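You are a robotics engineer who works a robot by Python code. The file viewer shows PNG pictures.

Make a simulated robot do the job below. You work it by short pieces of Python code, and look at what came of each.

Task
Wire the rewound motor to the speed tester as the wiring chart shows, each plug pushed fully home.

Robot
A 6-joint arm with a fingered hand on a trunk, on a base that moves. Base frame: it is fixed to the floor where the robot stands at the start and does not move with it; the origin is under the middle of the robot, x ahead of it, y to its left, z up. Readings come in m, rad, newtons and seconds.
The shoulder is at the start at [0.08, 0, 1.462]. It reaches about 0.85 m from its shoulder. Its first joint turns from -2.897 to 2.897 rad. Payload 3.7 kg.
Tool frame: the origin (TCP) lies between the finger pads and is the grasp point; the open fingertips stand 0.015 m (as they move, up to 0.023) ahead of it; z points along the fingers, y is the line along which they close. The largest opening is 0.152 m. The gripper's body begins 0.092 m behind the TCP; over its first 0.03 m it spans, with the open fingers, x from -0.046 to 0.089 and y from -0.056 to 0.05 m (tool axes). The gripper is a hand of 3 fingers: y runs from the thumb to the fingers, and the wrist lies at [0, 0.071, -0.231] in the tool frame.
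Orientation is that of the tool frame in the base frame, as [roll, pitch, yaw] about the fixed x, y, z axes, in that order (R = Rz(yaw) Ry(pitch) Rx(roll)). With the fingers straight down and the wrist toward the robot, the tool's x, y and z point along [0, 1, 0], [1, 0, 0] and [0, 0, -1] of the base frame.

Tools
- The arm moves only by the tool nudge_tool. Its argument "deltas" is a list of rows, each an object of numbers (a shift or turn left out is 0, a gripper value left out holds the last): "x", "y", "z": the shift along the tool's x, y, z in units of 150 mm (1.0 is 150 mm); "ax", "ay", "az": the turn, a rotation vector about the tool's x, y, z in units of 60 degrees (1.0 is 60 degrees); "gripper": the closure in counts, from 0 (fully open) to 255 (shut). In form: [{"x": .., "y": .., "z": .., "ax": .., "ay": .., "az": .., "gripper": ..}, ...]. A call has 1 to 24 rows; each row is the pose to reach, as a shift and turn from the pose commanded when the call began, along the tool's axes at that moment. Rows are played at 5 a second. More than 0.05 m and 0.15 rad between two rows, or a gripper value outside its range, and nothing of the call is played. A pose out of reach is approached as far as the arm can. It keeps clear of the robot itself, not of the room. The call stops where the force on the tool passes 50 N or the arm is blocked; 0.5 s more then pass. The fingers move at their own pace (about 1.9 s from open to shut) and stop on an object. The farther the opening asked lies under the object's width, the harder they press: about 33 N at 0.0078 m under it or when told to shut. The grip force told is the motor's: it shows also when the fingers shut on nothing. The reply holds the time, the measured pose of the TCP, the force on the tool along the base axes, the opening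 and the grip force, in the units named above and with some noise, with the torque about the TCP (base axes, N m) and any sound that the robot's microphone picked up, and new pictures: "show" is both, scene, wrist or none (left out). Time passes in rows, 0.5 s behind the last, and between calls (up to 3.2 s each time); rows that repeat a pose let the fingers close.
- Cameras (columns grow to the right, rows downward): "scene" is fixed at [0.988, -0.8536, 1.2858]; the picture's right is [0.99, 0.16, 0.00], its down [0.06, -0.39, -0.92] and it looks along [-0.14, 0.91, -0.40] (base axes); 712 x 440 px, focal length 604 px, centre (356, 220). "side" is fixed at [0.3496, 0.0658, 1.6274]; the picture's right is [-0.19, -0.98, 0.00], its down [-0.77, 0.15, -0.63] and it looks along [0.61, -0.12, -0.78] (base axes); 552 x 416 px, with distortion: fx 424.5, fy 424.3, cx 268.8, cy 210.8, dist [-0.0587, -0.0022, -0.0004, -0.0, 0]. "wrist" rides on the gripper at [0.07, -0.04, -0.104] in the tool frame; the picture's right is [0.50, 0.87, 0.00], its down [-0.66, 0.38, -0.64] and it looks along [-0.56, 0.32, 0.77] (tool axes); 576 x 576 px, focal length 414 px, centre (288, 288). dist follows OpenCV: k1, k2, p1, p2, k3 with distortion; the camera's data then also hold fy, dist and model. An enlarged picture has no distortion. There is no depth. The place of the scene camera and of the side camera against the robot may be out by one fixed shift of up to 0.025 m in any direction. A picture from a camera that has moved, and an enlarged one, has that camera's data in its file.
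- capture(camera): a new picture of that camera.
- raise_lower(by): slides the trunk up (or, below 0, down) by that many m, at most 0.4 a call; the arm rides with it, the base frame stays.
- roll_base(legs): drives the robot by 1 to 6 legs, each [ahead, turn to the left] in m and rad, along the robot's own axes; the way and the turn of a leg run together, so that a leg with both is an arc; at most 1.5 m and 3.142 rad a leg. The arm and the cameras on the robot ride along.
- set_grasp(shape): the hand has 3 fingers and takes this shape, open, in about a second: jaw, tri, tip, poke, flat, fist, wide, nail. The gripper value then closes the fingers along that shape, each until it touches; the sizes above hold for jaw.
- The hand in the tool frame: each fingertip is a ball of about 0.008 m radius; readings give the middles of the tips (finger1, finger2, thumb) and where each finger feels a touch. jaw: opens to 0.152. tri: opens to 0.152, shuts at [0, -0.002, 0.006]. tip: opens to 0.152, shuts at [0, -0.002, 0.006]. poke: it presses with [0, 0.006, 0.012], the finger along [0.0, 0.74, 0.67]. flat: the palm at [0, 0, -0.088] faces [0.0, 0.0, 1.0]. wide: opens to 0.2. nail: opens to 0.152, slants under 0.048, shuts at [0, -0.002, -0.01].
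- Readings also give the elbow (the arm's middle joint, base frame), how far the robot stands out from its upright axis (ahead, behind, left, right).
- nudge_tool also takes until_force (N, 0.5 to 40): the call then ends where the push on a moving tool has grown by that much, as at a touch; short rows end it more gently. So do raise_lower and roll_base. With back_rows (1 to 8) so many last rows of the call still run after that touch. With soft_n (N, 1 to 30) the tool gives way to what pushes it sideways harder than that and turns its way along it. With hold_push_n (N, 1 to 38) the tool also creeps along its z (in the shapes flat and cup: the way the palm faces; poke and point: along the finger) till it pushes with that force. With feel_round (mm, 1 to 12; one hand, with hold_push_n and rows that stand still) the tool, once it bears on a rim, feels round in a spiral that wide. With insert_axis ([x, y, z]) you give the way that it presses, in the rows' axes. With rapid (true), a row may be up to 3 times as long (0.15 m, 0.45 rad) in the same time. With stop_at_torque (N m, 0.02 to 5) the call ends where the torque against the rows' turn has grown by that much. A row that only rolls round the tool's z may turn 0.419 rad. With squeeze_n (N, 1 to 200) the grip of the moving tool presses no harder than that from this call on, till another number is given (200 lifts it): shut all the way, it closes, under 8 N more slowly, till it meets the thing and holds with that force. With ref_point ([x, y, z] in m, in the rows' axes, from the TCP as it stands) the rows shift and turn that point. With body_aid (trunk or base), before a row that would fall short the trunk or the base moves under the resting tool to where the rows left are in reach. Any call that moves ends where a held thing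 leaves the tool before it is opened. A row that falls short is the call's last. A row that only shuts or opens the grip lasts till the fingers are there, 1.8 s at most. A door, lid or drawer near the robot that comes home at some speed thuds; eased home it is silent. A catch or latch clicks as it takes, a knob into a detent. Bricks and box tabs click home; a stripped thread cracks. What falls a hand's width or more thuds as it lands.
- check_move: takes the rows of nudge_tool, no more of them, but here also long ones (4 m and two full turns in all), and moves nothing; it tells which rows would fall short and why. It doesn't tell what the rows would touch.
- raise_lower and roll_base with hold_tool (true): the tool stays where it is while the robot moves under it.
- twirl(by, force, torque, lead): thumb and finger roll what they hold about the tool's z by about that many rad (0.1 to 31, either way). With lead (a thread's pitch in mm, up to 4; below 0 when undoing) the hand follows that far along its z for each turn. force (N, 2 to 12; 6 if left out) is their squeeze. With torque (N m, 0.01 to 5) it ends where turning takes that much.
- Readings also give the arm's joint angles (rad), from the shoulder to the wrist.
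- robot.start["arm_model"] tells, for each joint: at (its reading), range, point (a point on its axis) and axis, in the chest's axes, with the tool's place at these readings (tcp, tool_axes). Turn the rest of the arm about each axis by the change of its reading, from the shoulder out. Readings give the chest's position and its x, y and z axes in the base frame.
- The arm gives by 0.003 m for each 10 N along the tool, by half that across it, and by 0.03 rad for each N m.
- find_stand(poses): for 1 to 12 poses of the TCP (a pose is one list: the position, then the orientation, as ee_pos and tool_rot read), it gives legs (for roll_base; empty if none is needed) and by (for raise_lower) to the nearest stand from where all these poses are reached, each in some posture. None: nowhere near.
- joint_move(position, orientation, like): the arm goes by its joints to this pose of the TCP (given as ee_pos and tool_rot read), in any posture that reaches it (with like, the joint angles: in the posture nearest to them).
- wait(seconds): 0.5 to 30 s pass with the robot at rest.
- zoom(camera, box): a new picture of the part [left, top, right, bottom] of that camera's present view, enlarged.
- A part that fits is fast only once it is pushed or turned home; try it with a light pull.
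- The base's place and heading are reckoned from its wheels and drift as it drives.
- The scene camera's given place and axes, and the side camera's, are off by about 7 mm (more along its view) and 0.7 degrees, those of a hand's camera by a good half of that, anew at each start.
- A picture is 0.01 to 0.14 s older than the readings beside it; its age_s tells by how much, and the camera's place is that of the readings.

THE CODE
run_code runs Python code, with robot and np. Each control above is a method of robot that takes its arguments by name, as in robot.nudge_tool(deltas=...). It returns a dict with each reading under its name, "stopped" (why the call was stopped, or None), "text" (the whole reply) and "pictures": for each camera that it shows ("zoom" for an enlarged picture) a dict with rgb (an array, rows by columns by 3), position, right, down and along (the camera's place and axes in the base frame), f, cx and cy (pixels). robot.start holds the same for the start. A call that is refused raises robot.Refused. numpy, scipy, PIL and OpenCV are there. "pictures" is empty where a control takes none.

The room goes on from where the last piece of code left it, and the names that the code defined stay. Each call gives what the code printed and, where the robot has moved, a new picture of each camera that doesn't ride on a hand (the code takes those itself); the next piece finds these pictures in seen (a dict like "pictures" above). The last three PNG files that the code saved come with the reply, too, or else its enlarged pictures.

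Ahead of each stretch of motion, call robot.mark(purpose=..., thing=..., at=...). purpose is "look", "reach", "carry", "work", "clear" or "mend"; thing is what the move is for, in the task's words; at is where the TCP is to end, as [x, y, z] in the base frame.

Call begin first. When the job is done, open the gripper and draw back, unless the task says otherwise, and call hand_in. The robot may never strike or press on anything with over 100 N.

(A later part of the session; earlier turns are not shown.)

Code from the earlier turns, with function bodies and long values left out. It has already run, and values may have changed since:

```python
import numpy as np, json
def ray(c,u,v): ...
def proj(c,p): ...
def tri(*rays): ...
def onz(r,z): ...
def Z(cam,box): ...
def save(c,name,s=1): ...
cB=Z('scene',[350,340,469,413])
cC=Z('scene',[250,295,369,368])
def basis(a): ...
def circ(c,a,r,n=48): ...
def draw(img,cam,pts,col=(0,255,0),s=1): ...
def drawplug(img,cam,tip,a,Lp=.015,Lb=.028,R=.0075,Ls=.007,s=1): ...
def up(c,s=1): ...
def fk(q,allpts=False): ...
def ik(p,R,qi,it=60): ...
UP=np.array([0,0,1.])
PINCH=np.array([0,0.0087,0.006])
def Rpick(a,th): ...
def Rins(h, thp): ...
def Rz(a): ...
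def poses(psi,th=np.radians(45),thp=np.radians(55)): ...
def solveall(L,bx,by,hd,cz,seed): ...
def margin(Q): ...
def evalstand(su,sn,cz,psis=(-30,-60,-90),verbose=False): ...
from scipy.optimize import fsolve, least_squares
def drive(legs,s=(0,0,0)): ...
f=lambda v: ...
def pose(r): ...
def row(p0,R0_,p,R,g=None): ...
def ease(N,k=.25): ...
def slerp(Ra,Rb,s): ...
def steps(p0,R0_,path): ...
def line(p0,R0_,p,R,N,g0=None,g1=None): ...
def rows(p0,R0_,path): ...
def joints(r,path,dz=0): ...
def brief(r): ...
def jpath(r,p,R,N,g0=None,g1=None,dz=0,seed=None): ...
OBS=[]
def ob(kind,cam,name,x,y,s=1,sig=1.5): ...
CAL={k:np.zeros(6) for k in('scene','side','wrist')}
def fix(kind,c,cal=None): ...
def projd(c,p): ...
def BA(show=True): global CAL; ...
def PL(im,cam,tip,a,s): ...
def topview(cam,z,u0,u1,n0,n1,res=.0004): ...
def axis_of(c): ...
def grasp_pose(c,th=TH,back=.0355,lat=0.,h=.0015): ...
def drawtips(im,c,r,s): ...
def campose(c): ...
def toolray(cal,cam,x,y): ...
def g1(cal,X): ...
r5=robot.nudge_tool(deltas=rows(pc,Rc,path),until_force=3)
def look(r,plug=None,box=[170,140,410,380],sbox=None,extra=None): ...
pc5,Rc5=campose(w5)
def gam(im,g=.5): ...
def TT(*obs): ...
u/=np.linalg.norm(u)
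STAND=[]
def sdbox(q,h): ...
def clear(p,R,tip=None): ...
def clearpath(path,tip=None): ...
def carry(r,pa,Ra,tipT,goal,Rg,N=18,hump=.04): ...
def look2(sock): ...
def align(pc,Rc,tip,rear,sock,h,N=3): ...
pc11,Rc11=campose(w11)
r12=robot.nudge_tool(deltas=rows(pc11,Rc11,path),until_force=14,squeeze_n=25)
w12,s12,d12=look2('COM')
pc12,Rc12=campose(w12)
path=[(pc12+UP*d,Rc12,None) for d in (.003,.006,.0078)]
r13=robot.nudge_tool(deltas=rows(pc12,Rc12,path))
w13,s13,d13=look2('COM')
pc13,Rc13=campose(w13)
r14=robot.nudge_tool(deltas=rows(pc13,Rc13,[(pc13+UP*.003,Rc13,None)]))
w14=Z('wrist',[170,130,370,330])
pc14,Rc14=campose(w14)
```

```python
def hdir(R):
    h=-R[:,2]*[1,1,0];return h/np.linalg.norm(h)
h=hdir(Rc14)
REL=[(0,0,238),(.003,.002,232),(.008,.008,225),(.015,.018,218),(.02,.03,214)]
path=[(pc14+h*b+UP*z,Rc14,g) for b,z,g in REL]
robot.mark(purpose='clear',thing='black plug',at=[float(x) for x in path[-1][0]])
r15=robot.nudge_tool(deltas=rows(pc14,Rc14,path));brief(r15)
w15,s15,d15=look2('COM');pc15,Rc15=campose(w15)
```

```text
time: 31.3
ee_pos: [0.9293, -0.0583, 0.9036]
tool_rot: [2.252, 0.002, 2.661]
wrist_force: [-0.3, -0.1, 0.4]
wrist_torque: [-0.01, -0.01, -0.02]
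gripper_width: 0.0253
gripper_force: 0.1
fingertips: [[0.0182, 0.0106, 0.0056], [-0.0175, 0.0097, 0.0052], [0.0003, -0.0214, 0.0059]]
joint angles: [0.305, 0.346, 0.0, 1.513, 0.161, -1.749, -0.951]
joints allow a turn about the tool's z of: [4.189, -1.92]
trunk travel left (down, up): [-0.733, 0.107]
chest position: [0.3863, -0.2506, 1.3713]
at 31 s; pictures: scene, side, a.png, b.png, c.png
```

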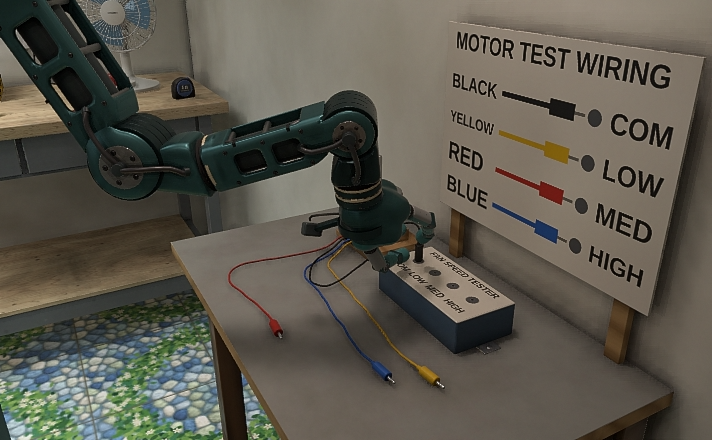

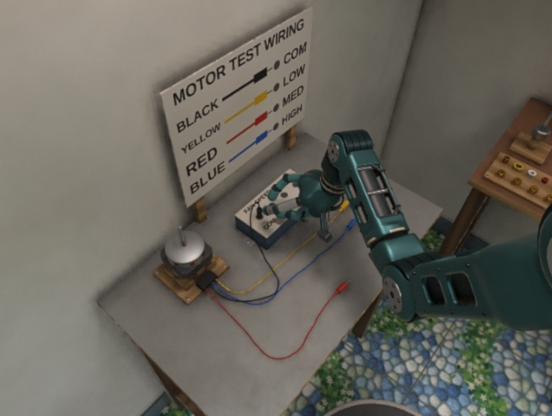

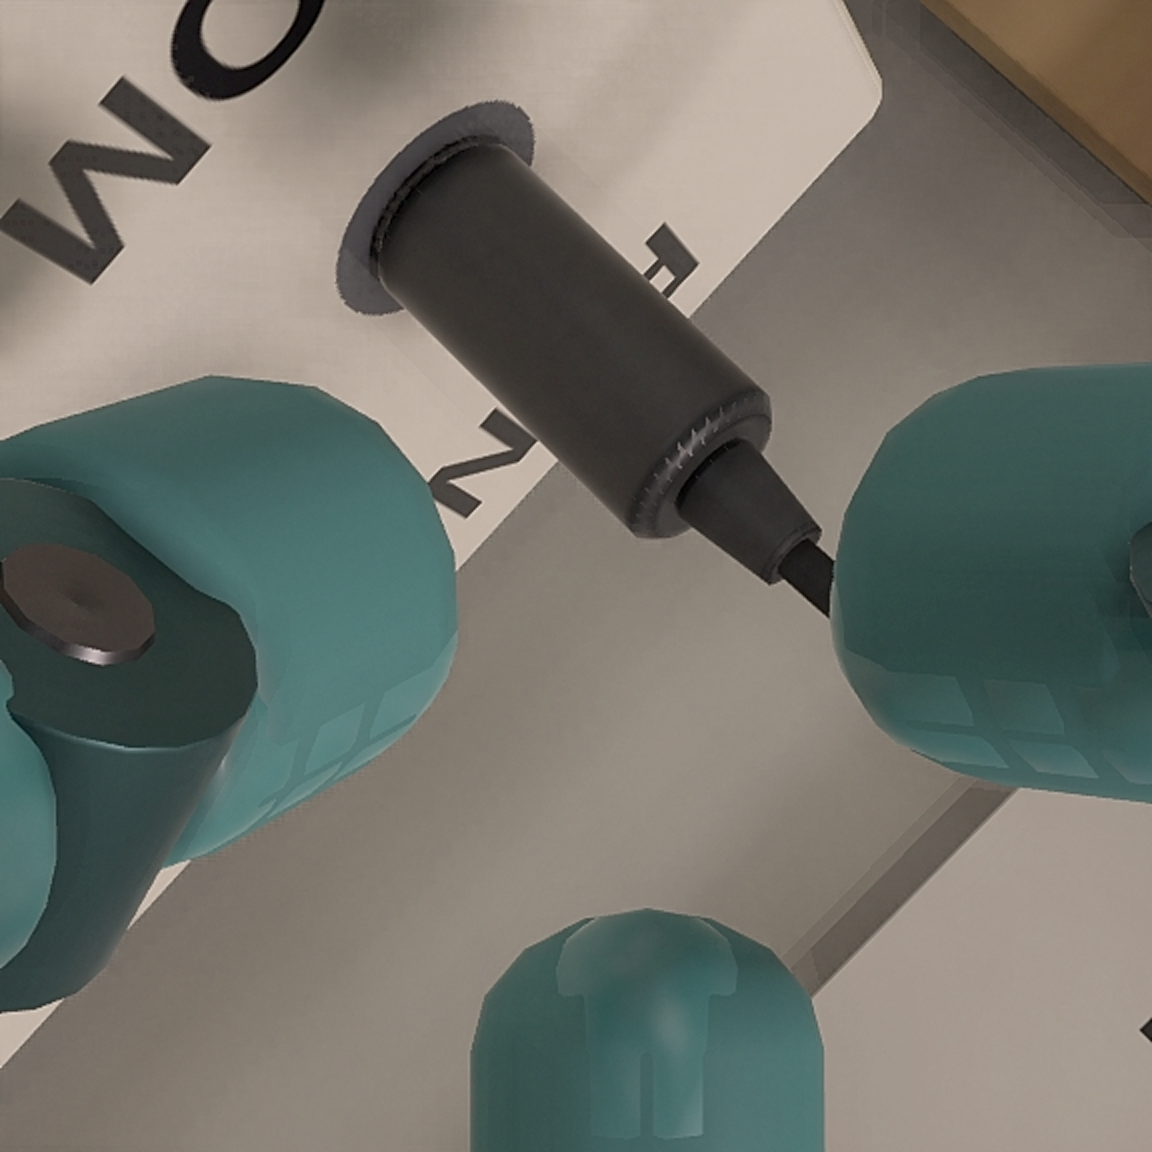

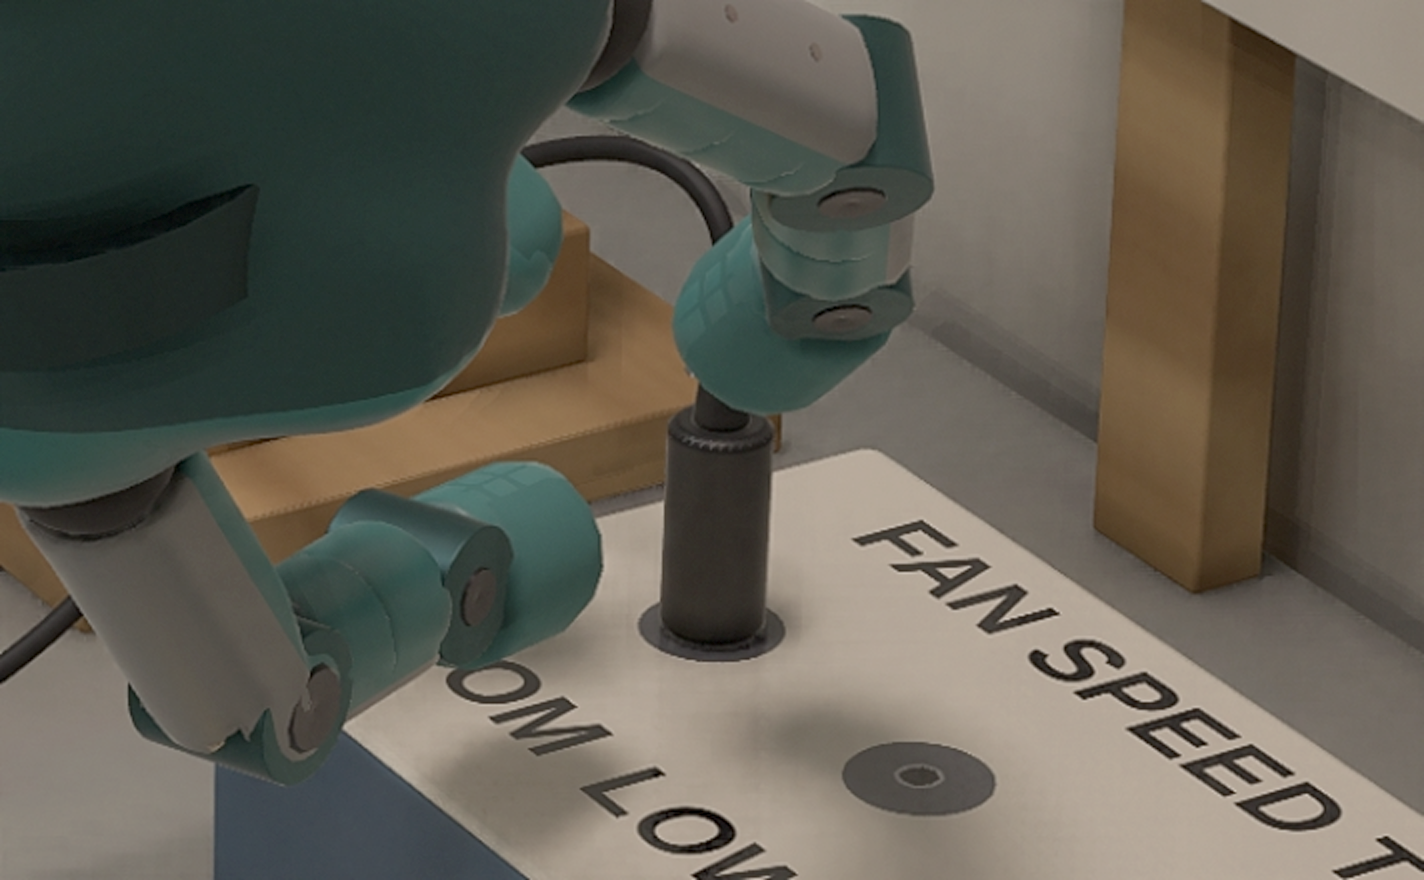

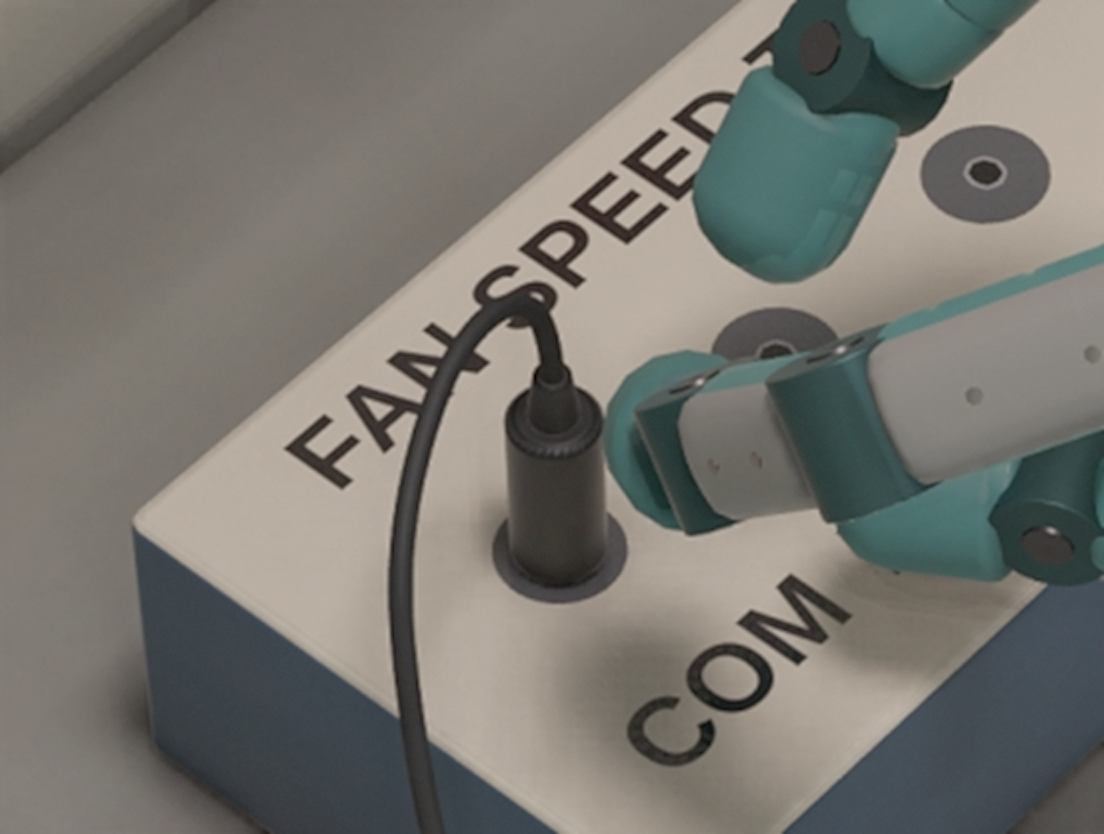

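```python
import inspect
def BA2(show=False):
    global CAL
    names=sorted({o[2] for o in OBS});X0=[tri(*[ray(fix(o[0],o[1]),o[3],o[4]) for o in OBS if o[2]==nm])[0] for nm in names]
    views=[]
    def vid(c):
        for i,v in enumerate(views):
            if np.linalg.norm(v[0]-c['position'])<.002 and np.linalg.norm(v[1]-c['along'])<.01:return i
        views.append((np.array(c['position']),np.array(c['along'])));return len(views)-1
    VI=[vid(o[1]) if o[0]=='wrist' else -1 for o in OBS]
    def un(x): return {k:x[6*i:6*i+6] for i,k in enumerate(('scene','side','wrist'))},dict(zip(names,x[18:18+3*len(names)].reshape(-1,3))),x[18+3*len(names):].reshape(-1,6)
    def f(x):
        cal,X,V=un(x);e=[]
        for o,vi in zip(OBS,VI):e+=list((projd(fix(o[0],o[1],cal if vi<0 else {'wrist':cal['wrist']+V[vi]}),X[o[2]])-o[3:5])/o[5])
        for k in('scene','side'):e+=list(cal[k][:3]/.015)+list(cal[k][3:]/.015)
        e+=list(cal['wrist'][:3]/.003)+list(cal['wrist'][3:]/.006)+list((V[:,:3]/.0009).ravel())+list((V[:,3:]/.002).ravel())
        zs=np.array([X[k][2] for k in('COM','LOW','MED','HIGH')]);e+=list((zs-zs.mean())/.0002)
        zs=np.array([X[c+k][2] for c in 'kyrb' for k in('tip','rear')]);e+=list((zs-zs.mean())/.0005)+[(zs.mean()-.807)/.001]
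        return np.array(e+g1(cal,X))
    s=least_squares(f,np.r_[CAL['scene'],CAL['side'],CAL['wrist'],np.ravel(X0),np.zeros(6*len(views))],x_scale=.001)
    CAL,X,V=un(s.x);print(CAL,np.sqrt((s.fun[:2*len(OBS)]**2).mean()),'\n',V);return X
X=BA2()
ZA=np.mean([X[c+k][2] for c in 'kyrb' for k in('tip','rear')]);ZT=ZA-.007;BOXC=(X['COM']+X['HIGH'])/2;ZB=BOXC[2];print(ZT,ZB,X['COM'],X['ytip'])
rear,e=TT(('wrist',w15,795,556,2),('side',d15,553,374,2));so,_=TT(('wrist',w15,440,210,2),('side',d15,559,549,2));print('seated rear height',rear-so,e)
cB2=Z('scene',[350,340,469,413]);cC2=Z('scene',[250,295,369,368])
save(np.vstack([np.hstack([up(cB),up(cB2)]),np.hstack([up(cC),up(cC2)])]),'a.png')
STAND[:]=['COM']
def transit(r,pa,Ra,pb,Rb,N,g0,g1,hump=.02,out=None):
    jp=jpath(r,pb,Rb,N,g0,g1);t0=pa+Ra@PINCH;t1=pb+Rb@PINCH
    c1=t0+(hdir(Ra)*.05 if out is None else out)+UP*hump*.5;c2=t1+UP*(t0[2]-t1[2]+hump)*.8
    return [((1-s)**3*t0+3*s*(1-s)**2*c1+3*s*s*(1-s)*c2+s**3*t1-x[1]@PINCH,x[1],x[2]) for s,x in zip(ease(N),jp)]
py,Ry=grasp_pose('y',lat=.0015,h=.0028)
path=transit(r15,pc15,Rc15,py+UP*.014,Ry,18,214,214);J=joints(r15,path)
print(steps(pc15,Rc15,path),J[:,4].min(),J[:,2].min(),J[:,6].max(),clearpath(path),clear(py,Ry))
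print(robot.check_move(deltas=rows(pc15,Rc15,path))['text'])
```

```text
{'scene': array([-0.0042,  0.0015, -0.0041, -0.0034, -0.0033,  0.0065]), 'side': array([-0.0081,  0.0075,  0.0126,  0.006 ,  0.0066,  0.0063]), 'wrist': array([ 0.0005, -0.0005,  0.0049,  0.006 ,  0.0072, -0.0003])} 0.3472650799983714 
 [[-0.0002 -0.0003  0.      0.0002 -0.0001 -0.0003]
 [ 0.0002 -0.0002  0.0005 -0.0001 -0.0001 -0.0002]
 [-0.0003  0.0002 -0.      0.0007 -0.0001 -0.0006]
 [ 0.0005 -0.0004 -0.0002  0.0004  0.0004  0.0002]
 [ 0.001   0.0007  0.0001 -0.0005  0.0007  0.0001]]
0.7994721706266669 0.8522389641911683 [ 0.9456 -0.0256  0.8522] [ 0.994  -0.2639  0.8062]
seated rear height [0.0002 0.0002 0.0364] [np.float64(0.00022394609029808955), np.float64(0.0002239460902980012)]
(np.float64(0.017875117399074675), 0.14796734760255353) -1.8494727992787516 0.9969998123872015 8.382780720635886e-06 {'table': (0.0158, 'finger', 17), 'box': (0.0103, 'finger', 16), 'chart': (0.1223, 'finger', 0), 'motor': (0.1232, 'finger', 0), 'COM': (0.0185, 'finger', 0)} {'table': (0.0018, 'finger'), 'box': (0.0105, 'finger'), 'chart': (0.1715, 'finger'), 'motor': (0.1269, 'wrist'), 'COM': (0.08, 'wrist')}
every row is in reach
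fingertips at the last pose, as now bent (base frame): [[0.958, -0.249, 0.823], [0.984, -0.224, 0.823], [0.988, -0.254, 0.843]]
at 31 s; pictures: scene, side, a.png
```

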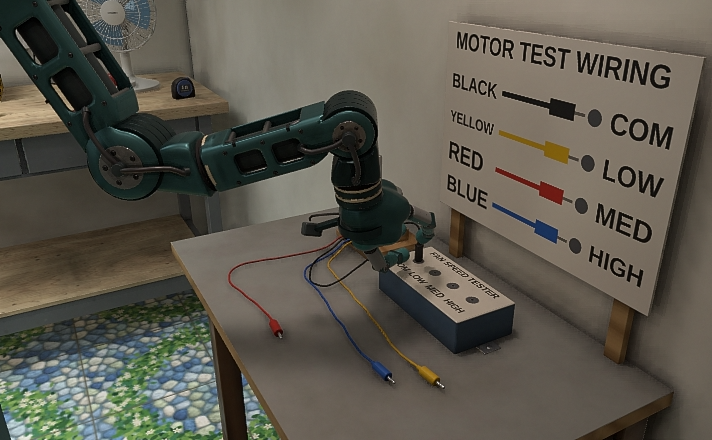

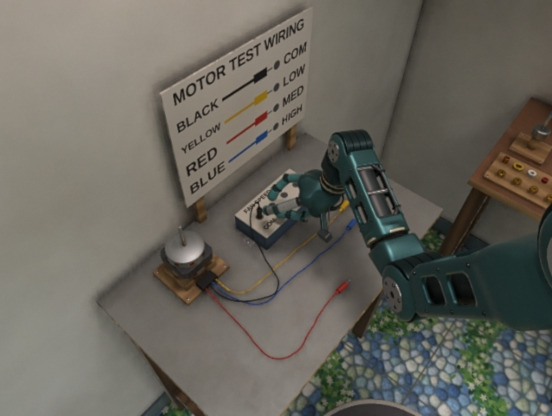

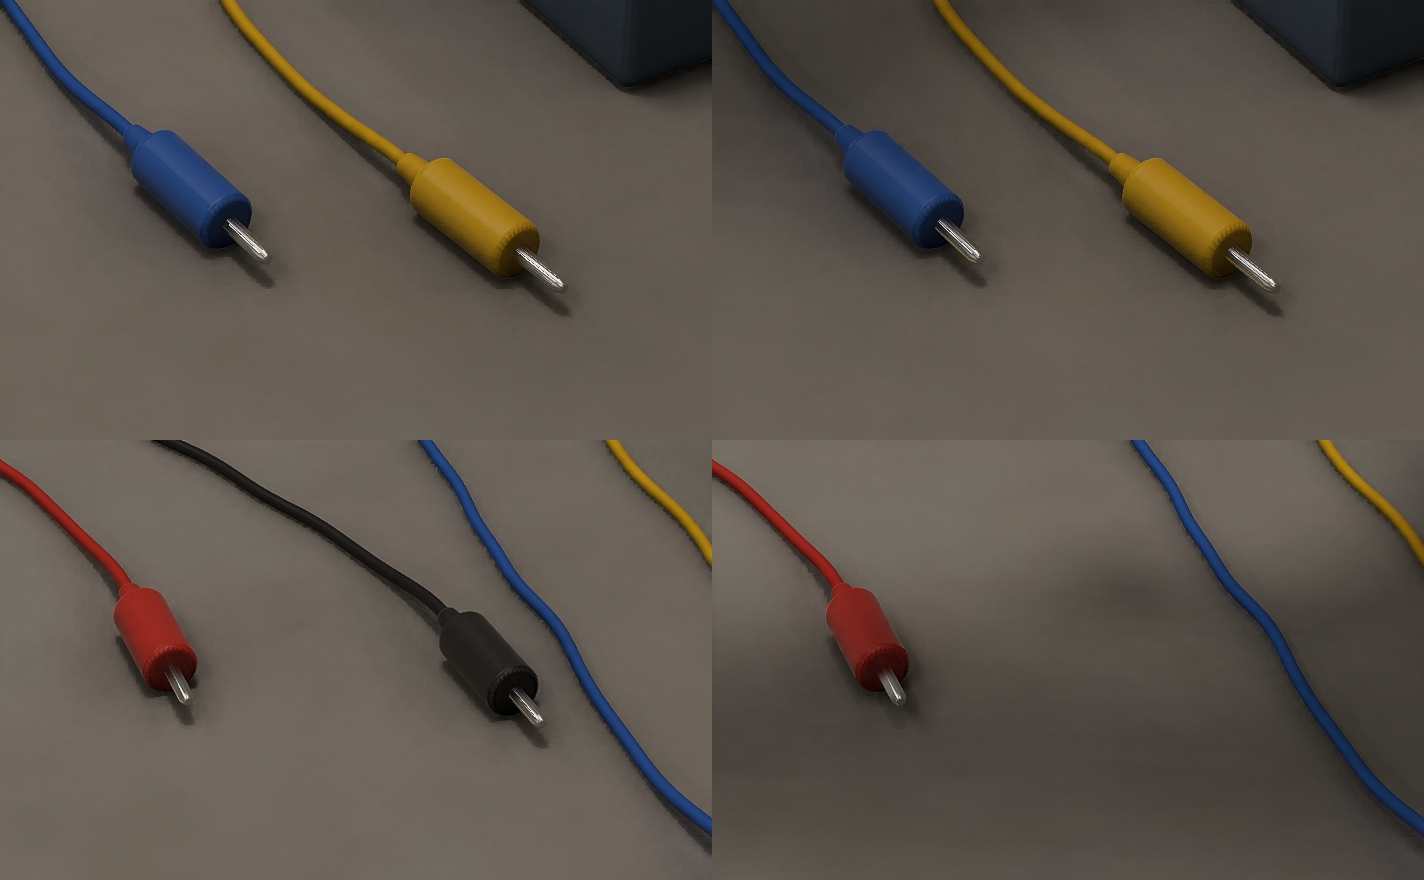

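```python
py,Ry=grasp_pose('y',lat=.001,h=.0028,back=.0362)
path=transit(r15,pc15,Rc15,py+UP*.014,Ry,19,214,214,hump=.03);print(clearpath(path))
robot.mark(purpose='reach',thing='yellow plug',at=[float(x) for x in py])
r16=robot.nudge_tool(deltas=rows(pc15,Rc15,path));brief(r16)
w16,s16=look(r16,(X['ytip'],X['ytip']-X['yrear']));pc16,Rc16=campose(w16)
a=axis_of('y');F=np.column_stack([a,np.cross(UP,a),UP]);print([(X[k]-(pc16+Rc16@PINCH))@F for k in('ytip','yrear','btip','brear')])
```

```text
{'table': (0.0158, 'finger', 18), 'box': (0.0109, 'finger', 17), 'chart': (0.1221, 'finger', 0), 'motor': (0.123, 'finger', 0), 'COM': (0.0184, 'finger', 0)}
time: 35.5
ee_pos: [0.9725, -0.2388, 0.834]
tool_rot: [-2.448, 0.004, -2.364]
wrist_force: [-0.4, -0.4, -0.3]
wrist_torque: [0.03, -0.02, -0.01]
gripper_width: 0.0253
gripper_force: 0.0
fingertips: [[0.0182, 0.0106, 0.0056], [-0.0175, 0.0097, 0.0052], [0.0003, -0.0214, 0.0059]]
joint angles: [0.087, 0.332, 0.0, 1.007, -1.489, -1.087, -1.396]
joints allow a turn about the tool's z of: [5.061, -0.873]
trunk travel left (down, up): [-0.733, 0.107]
chest position: [0.3865, -0.2503, 1.3713]
[array([ 0.0354, -0.0022, -0.018 ]), array([-0.0152, -0.0022, -0.0174]), array([-0.0067, -0.0451, -0.018 ]), array([-0.057 , -0.0432, -0.0174])]
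at 35 s; pictures: scene, side, a.png, b.png
```

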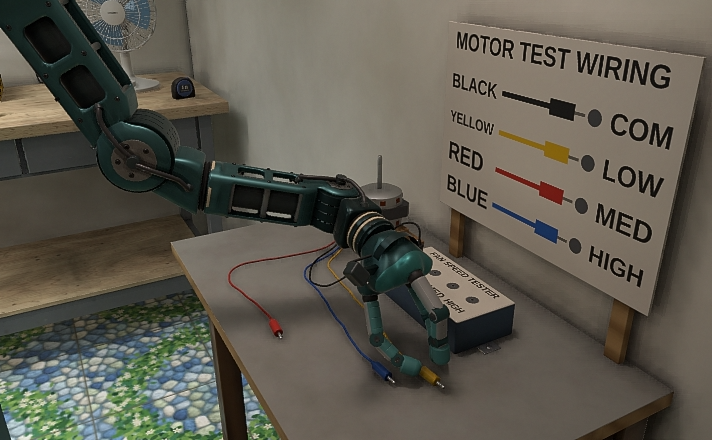

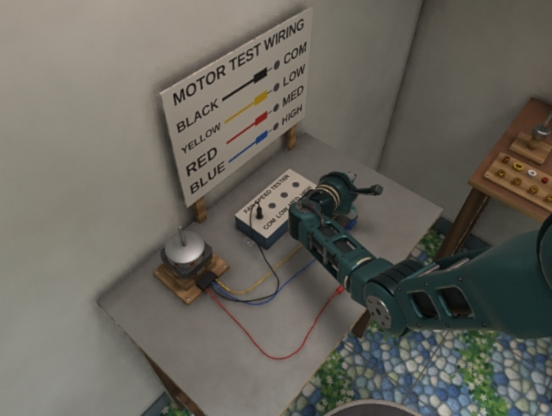

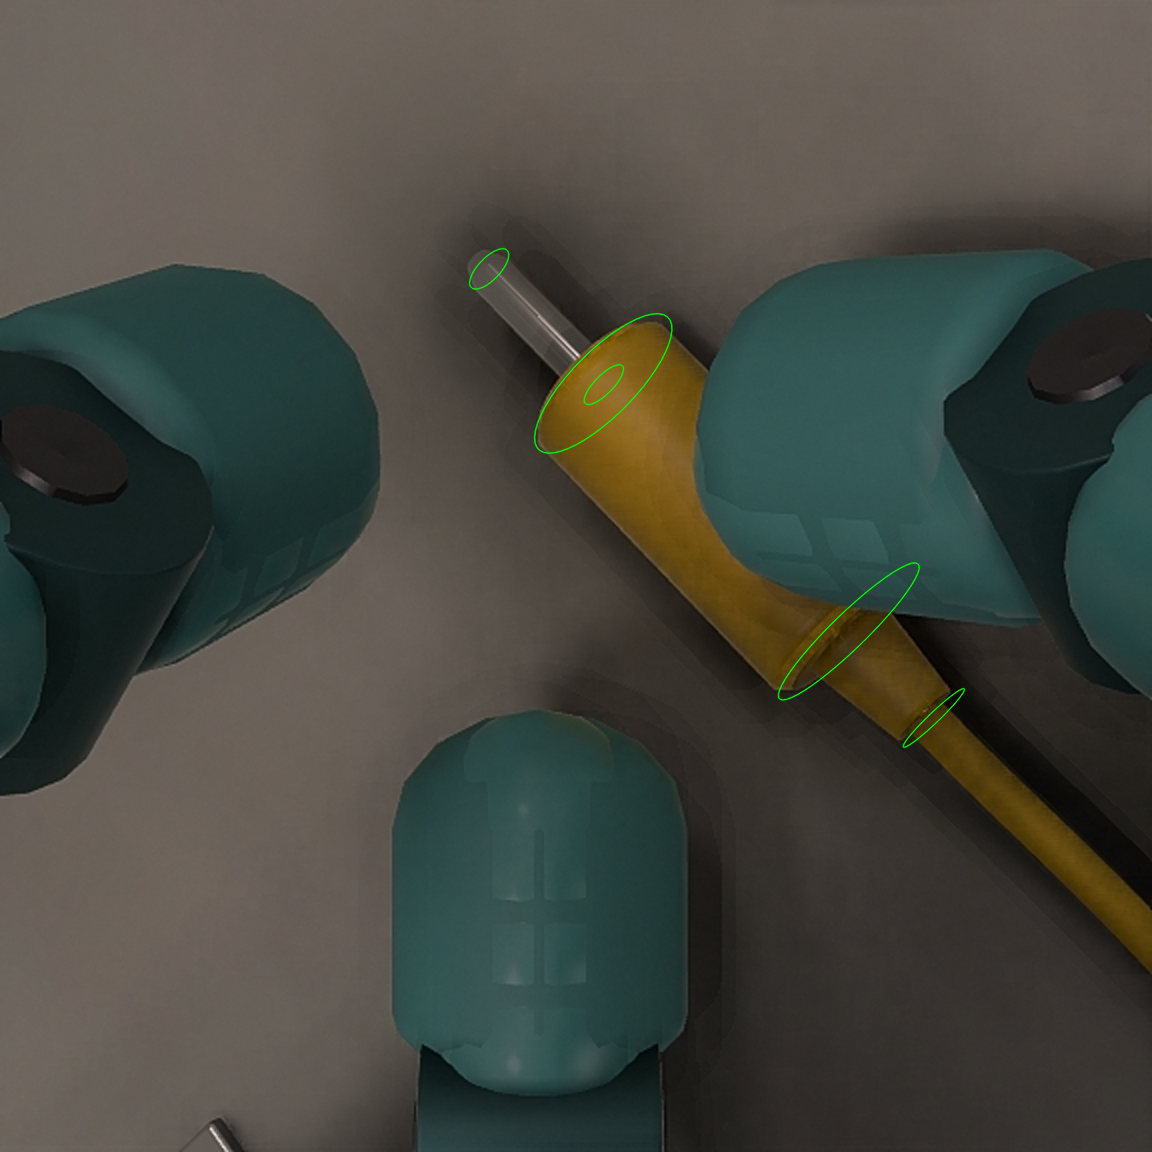

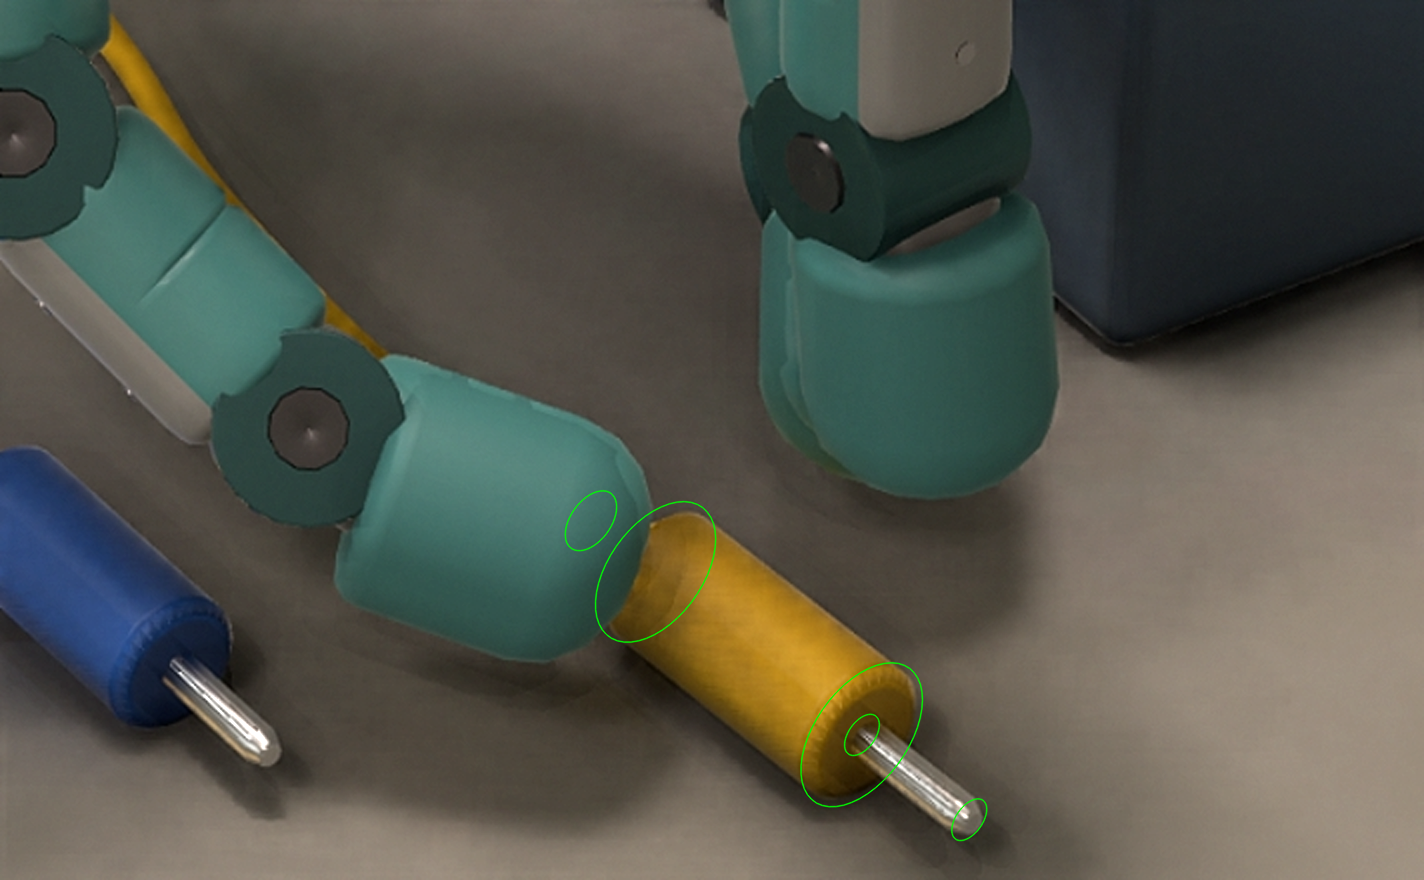

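```python
off=-a*.0007-F[:,1]*.0004
path=[(pc16+off-UP*d,Rc16,None) for d in(.004,.008,.011,.013,.0145,.016,.0175,.019)]
r17=robot.nudge_tool(deltas=rows(pc16,Rc16,path),until_force=3);brief(r17)
w17,s17=look(r17,(X['ytip'],X['ytip']-X['yrear']));pc17,Rc17=campose(w17)
rel=(X['ytip']-(pc17+Rc17@PINCH))@F;print(rel, (X['ktip']-(pc5+Rc5@PINCH))[2], r17['ee_pos'][2],r5['ee_pos'][2])
```

```text
time: 37.5
ee_pos: [0.9721, -0.2399, 0.8198]
tool_rot: [-2.45, 0.005, -2.364]
wrist_force: [-0.3, -0.3, 1.2]
wrist_torque: [-0.01, 0.02, -0.03]
gripper_width: 0.025
gripper_force: 0.1
fingertips: [[0.0171, 0.0103, 0.0069], [-0.0164, 0.0102, 0.0057], [0.0003, -0.0214, 0.0059]]
touch: [[0.0131, 0.0129, 0.0158], -, -]
joint angles: [0.086, 0.351, 0.0, 0.918, -1.524, -1.086, -1.318]
joints allow a turn about the tool's z of: [4.887, -0.873]
trunk travel left (down, up): [-0.733, 0.107]
chest position: [0.3862, -0.2505, 1.3713]
stopped in row 7: the force on the tool changed by as much as was asked; the commanded pose now lies on the row's line, as far along as the tool got
[ 0.0376 -0.0021 -0.0041] -0.0063905107244952575 0.8198 0.8219
at 37 s; pictures: scene, side, a.png, b.png
```

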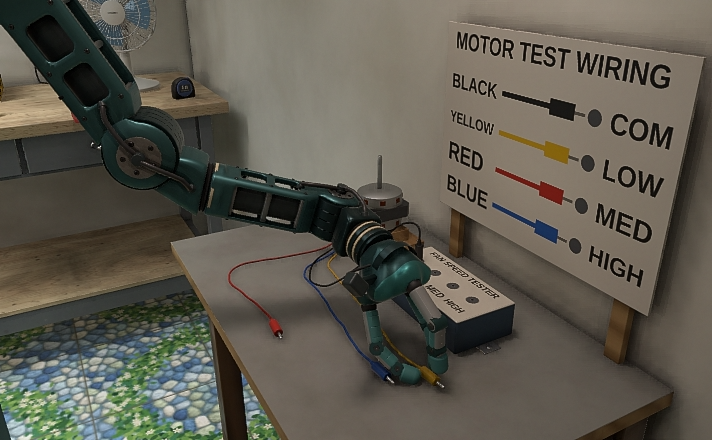

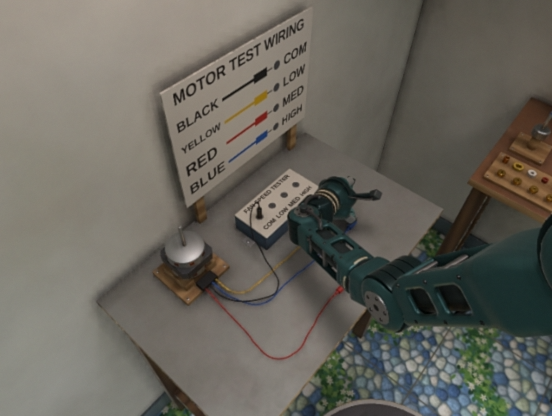

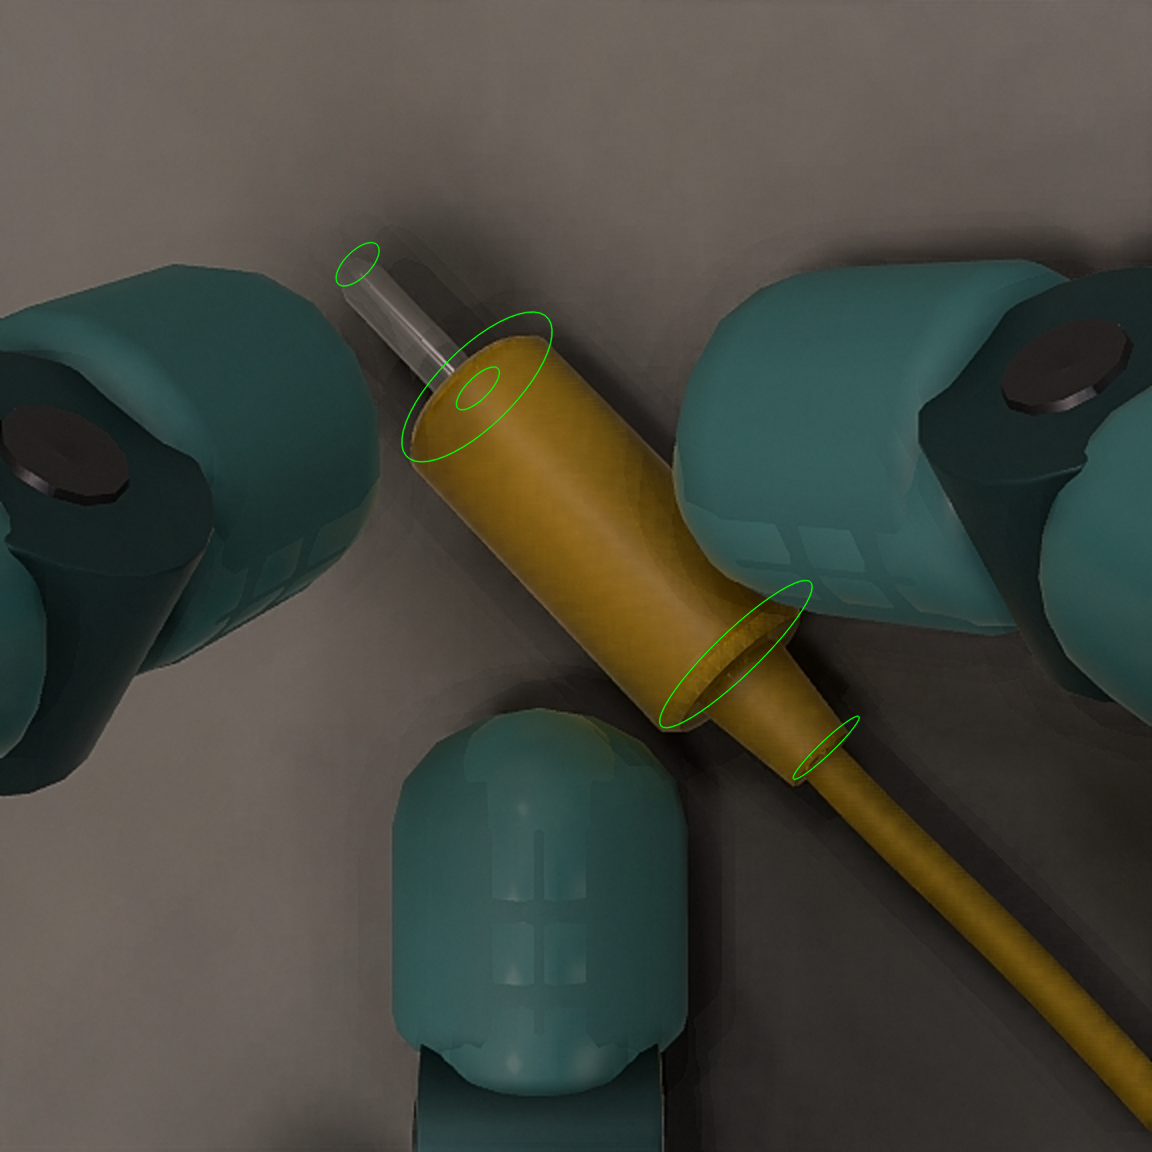

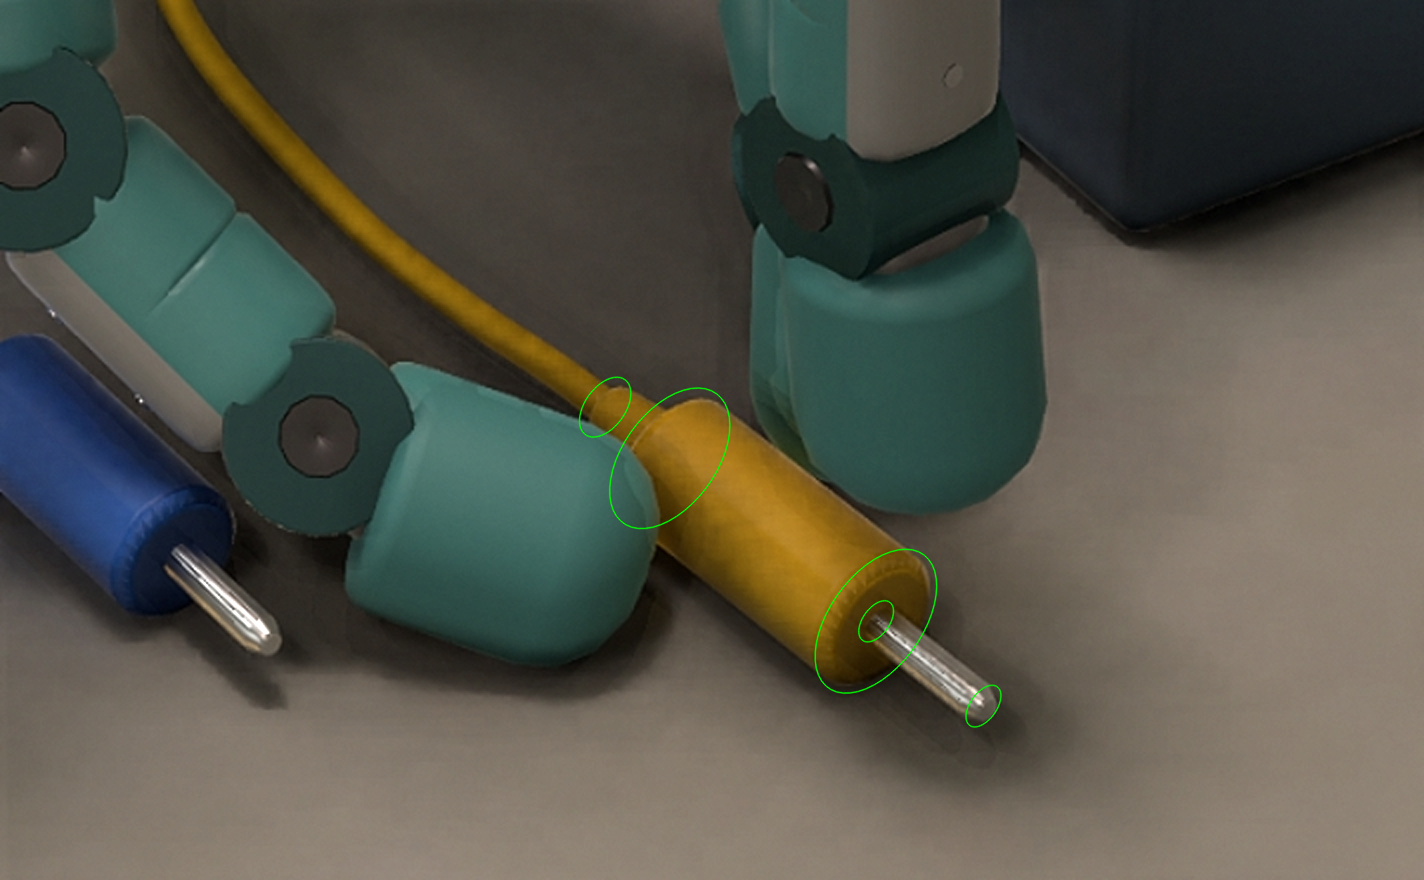

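```python
d=a*.0003-F[:,1]*.0005-UP*.0008
r18=robot.nudge_tool(deltas=rows(pc17,Rc17,[(pc17+d,Rc17,255)]*5),squeeze_n=15);brief(r18)
w18,s18=look(r18);pc18,Rc18=campose(w18)
```

```text
time: 40.1
ee_pos: [0.972, -0.2392, 0.8203]
tool_rot: [-2.449, 0.007, -2.362]
wrist_force: [-0.3, 0.3, 2.6]
mean force: [-0.23, 0.1, 1.85]
wrist_torque: [-0.03, -0.02, -0.02]
gripper_width: 0.0059
gripper_force: 12.9
fingertips: [[0.0102, 0.0056, 0.0048], [-0.01, 0.0057, 0.0051], [-0.0002, -0.0016, 0.0028]]
touch: [[0.006, 0.0081, 0.0084], [-0.006, 0.0058, 0.0068], -]
joint angles: [0.087, 0.351, 0.0, 0.915, -1.525, -1.084, -1.314]
joints allow a turn about the tool's z of: [1.222, -0.873]
trunk travel left (down, up): [-0.733, 0.107]
chest position: [0.386, -0.2505, 1.3714]
at 40 s; pictures: scene, side, a.png, b.png
```

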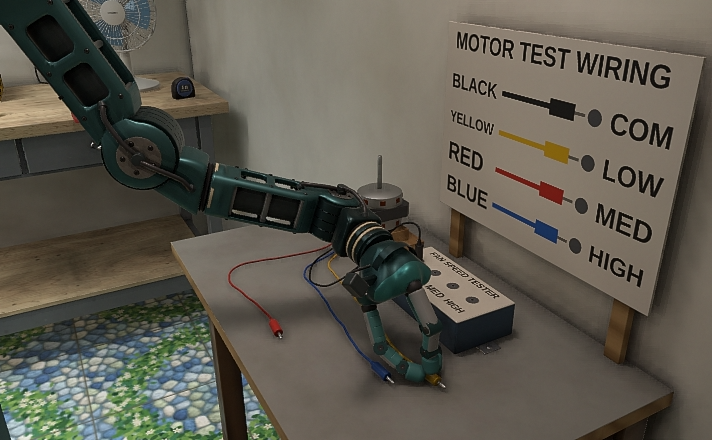

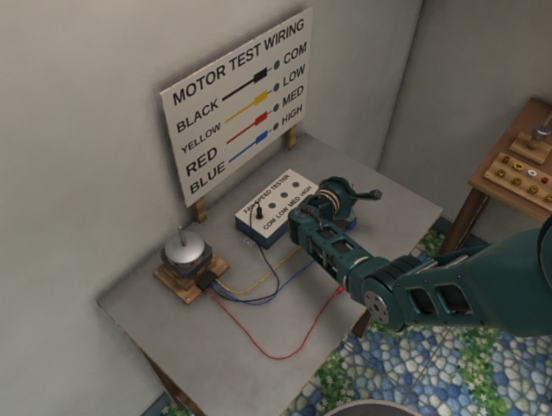

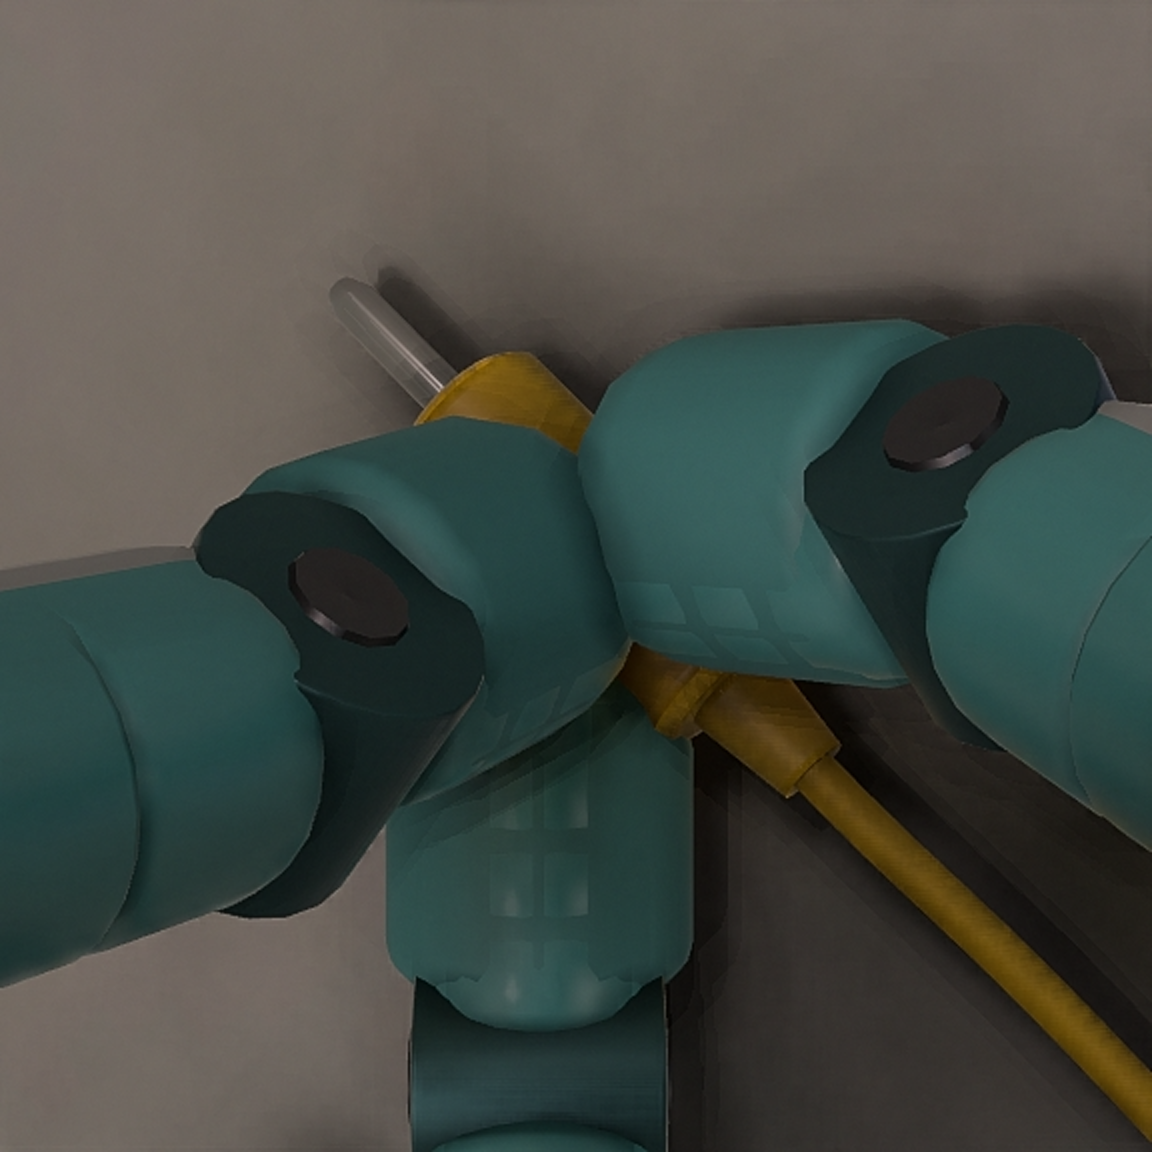

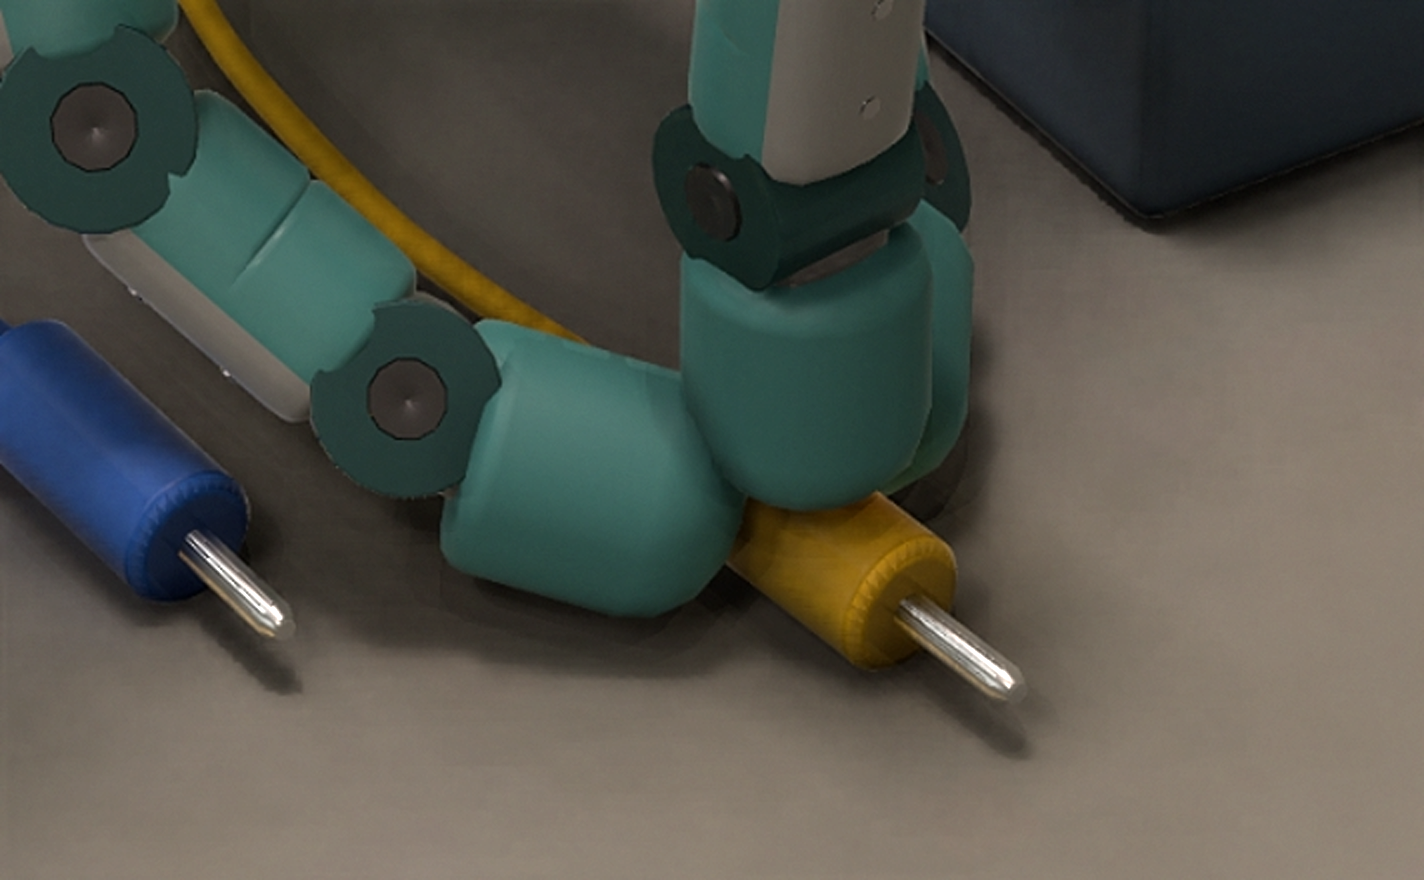

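```python
def carry2(r,pa,Ra,tipT,goal,Rg,N=19,hump=.025):
    lift=[(pa+UP*d,Ra,None) for d in(.003,.008,.015)]
    pl=lift[-1][0];jp=jpath(r,goal-Rg@tipT,Rg,N);t0=pl+Ra@tipT;out=[]
    c1=t0+UP*(goal[2]-t0[2]+hump);c2=goal+UP*hump*.6+(t0-goal)*[.25,.25,0]
    for s,x in zip(ease(N),jp):
        t=(1-s)**3*t0+3*s*(1-s)**2*c1+3*s*s*(1-s)*c2+s**3*goal;out.append((t-x[1]@tipT,x[1],None))
    return lift+out
tip,e=TT(('wrist',w18,339,285,2),('scene',s18,1013,686,2));tipT=Rc18.T@(tip-pc18);print(tipT,e)
Rg=Rins(Rz(np.radians(-65))@u,np.radians(39.3))
path=carry2(r18,pc18,Rc18,tipT,X['LOW']+UP*.010,Rg,hump=.03);J=joints(r18,path)
cp=clearpath(path,tipT);print(steps(pc18,Rc18,path),J[:,4].min(),cp,'\nhome',clear(X['LOW']-UP*.017-Rg@tipT,Rg))
ck=robot.check_move(deltas=rows(pc18,Rc18,path))['text'];print(ck)
if ck.startswith('every row') and min(cp[k][0] for k in('box','COM'))>.005:
    robot.mark(purpose='carry',thing='yellow plug',at=[float(x) for x in path[-1][0]])
    r19=robot.nudge_tool(deltas=rows(pc18,Rc18,path));brief(r19)
    w19,s19,d19=look2('LOW')
```

```text
[-0.0001 -0.0173  0.0324] [np.float64(0.00020378264457333113), np.float64(0.00020378264457349097)]
(np.float64(0.014637571489085382), 0.1374501850450167) -1.7852816474182742 {'table': (0.0062, 'finger', 0), 'box': (0.008, 'pin', 21), 'chart': (0.1, 'finger', 21), 'motor': (0.1294, 'wrist', 0), 'COM': (0.0203, 'finger', 21)} 
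home {'table': (0.0481, 'thumb'), 'box': (-0.0004, 'thumb'), 'chart': (0.1, 'finger'), 'motor': (0.138, 'finger'), 'COM': (0.0149, 'finger')}
every row is in reach
fingertips at the last pose, as now bent (base frame): [[0.962, -0.061, 0.895], [0.98, -0.07, 0.895], [0.968, -0.072, 0.89]]
time: 44.9
ee_pos: [0.9684, -0.0718, 0.894]
tool_rot: [2.262, 0.001, 2.659]
wrist_force: [-0.2, -0.8, -0.1]
wrist_torque: [0.02, -0.02, 0.02]
gripper_width: 0.0056
gripper_force: 14.9
fingertips: [[0.0102, 0.0056, 0.0048], [-0.01, 0.0057, 0.0051], [0.0001, -0.0013, 0.0028]]
touch: [[0.0064, 0.0068, 0.0091], [-0.0061, 0.0071, 0.0093], -]
joint angles: [0.342, 0.463, 0.0, 1.292, 0.154, -1.658, -1.0]
joints allow a turn about the tool's z of: [4.189, -1.745]
trunk travel left (down, up): [-0.733, 0.107]
chest position: [0.3865, -0.2506, 1.3713]
at 45 s; pictures: scene, side, a.png, b.png, c.png
```

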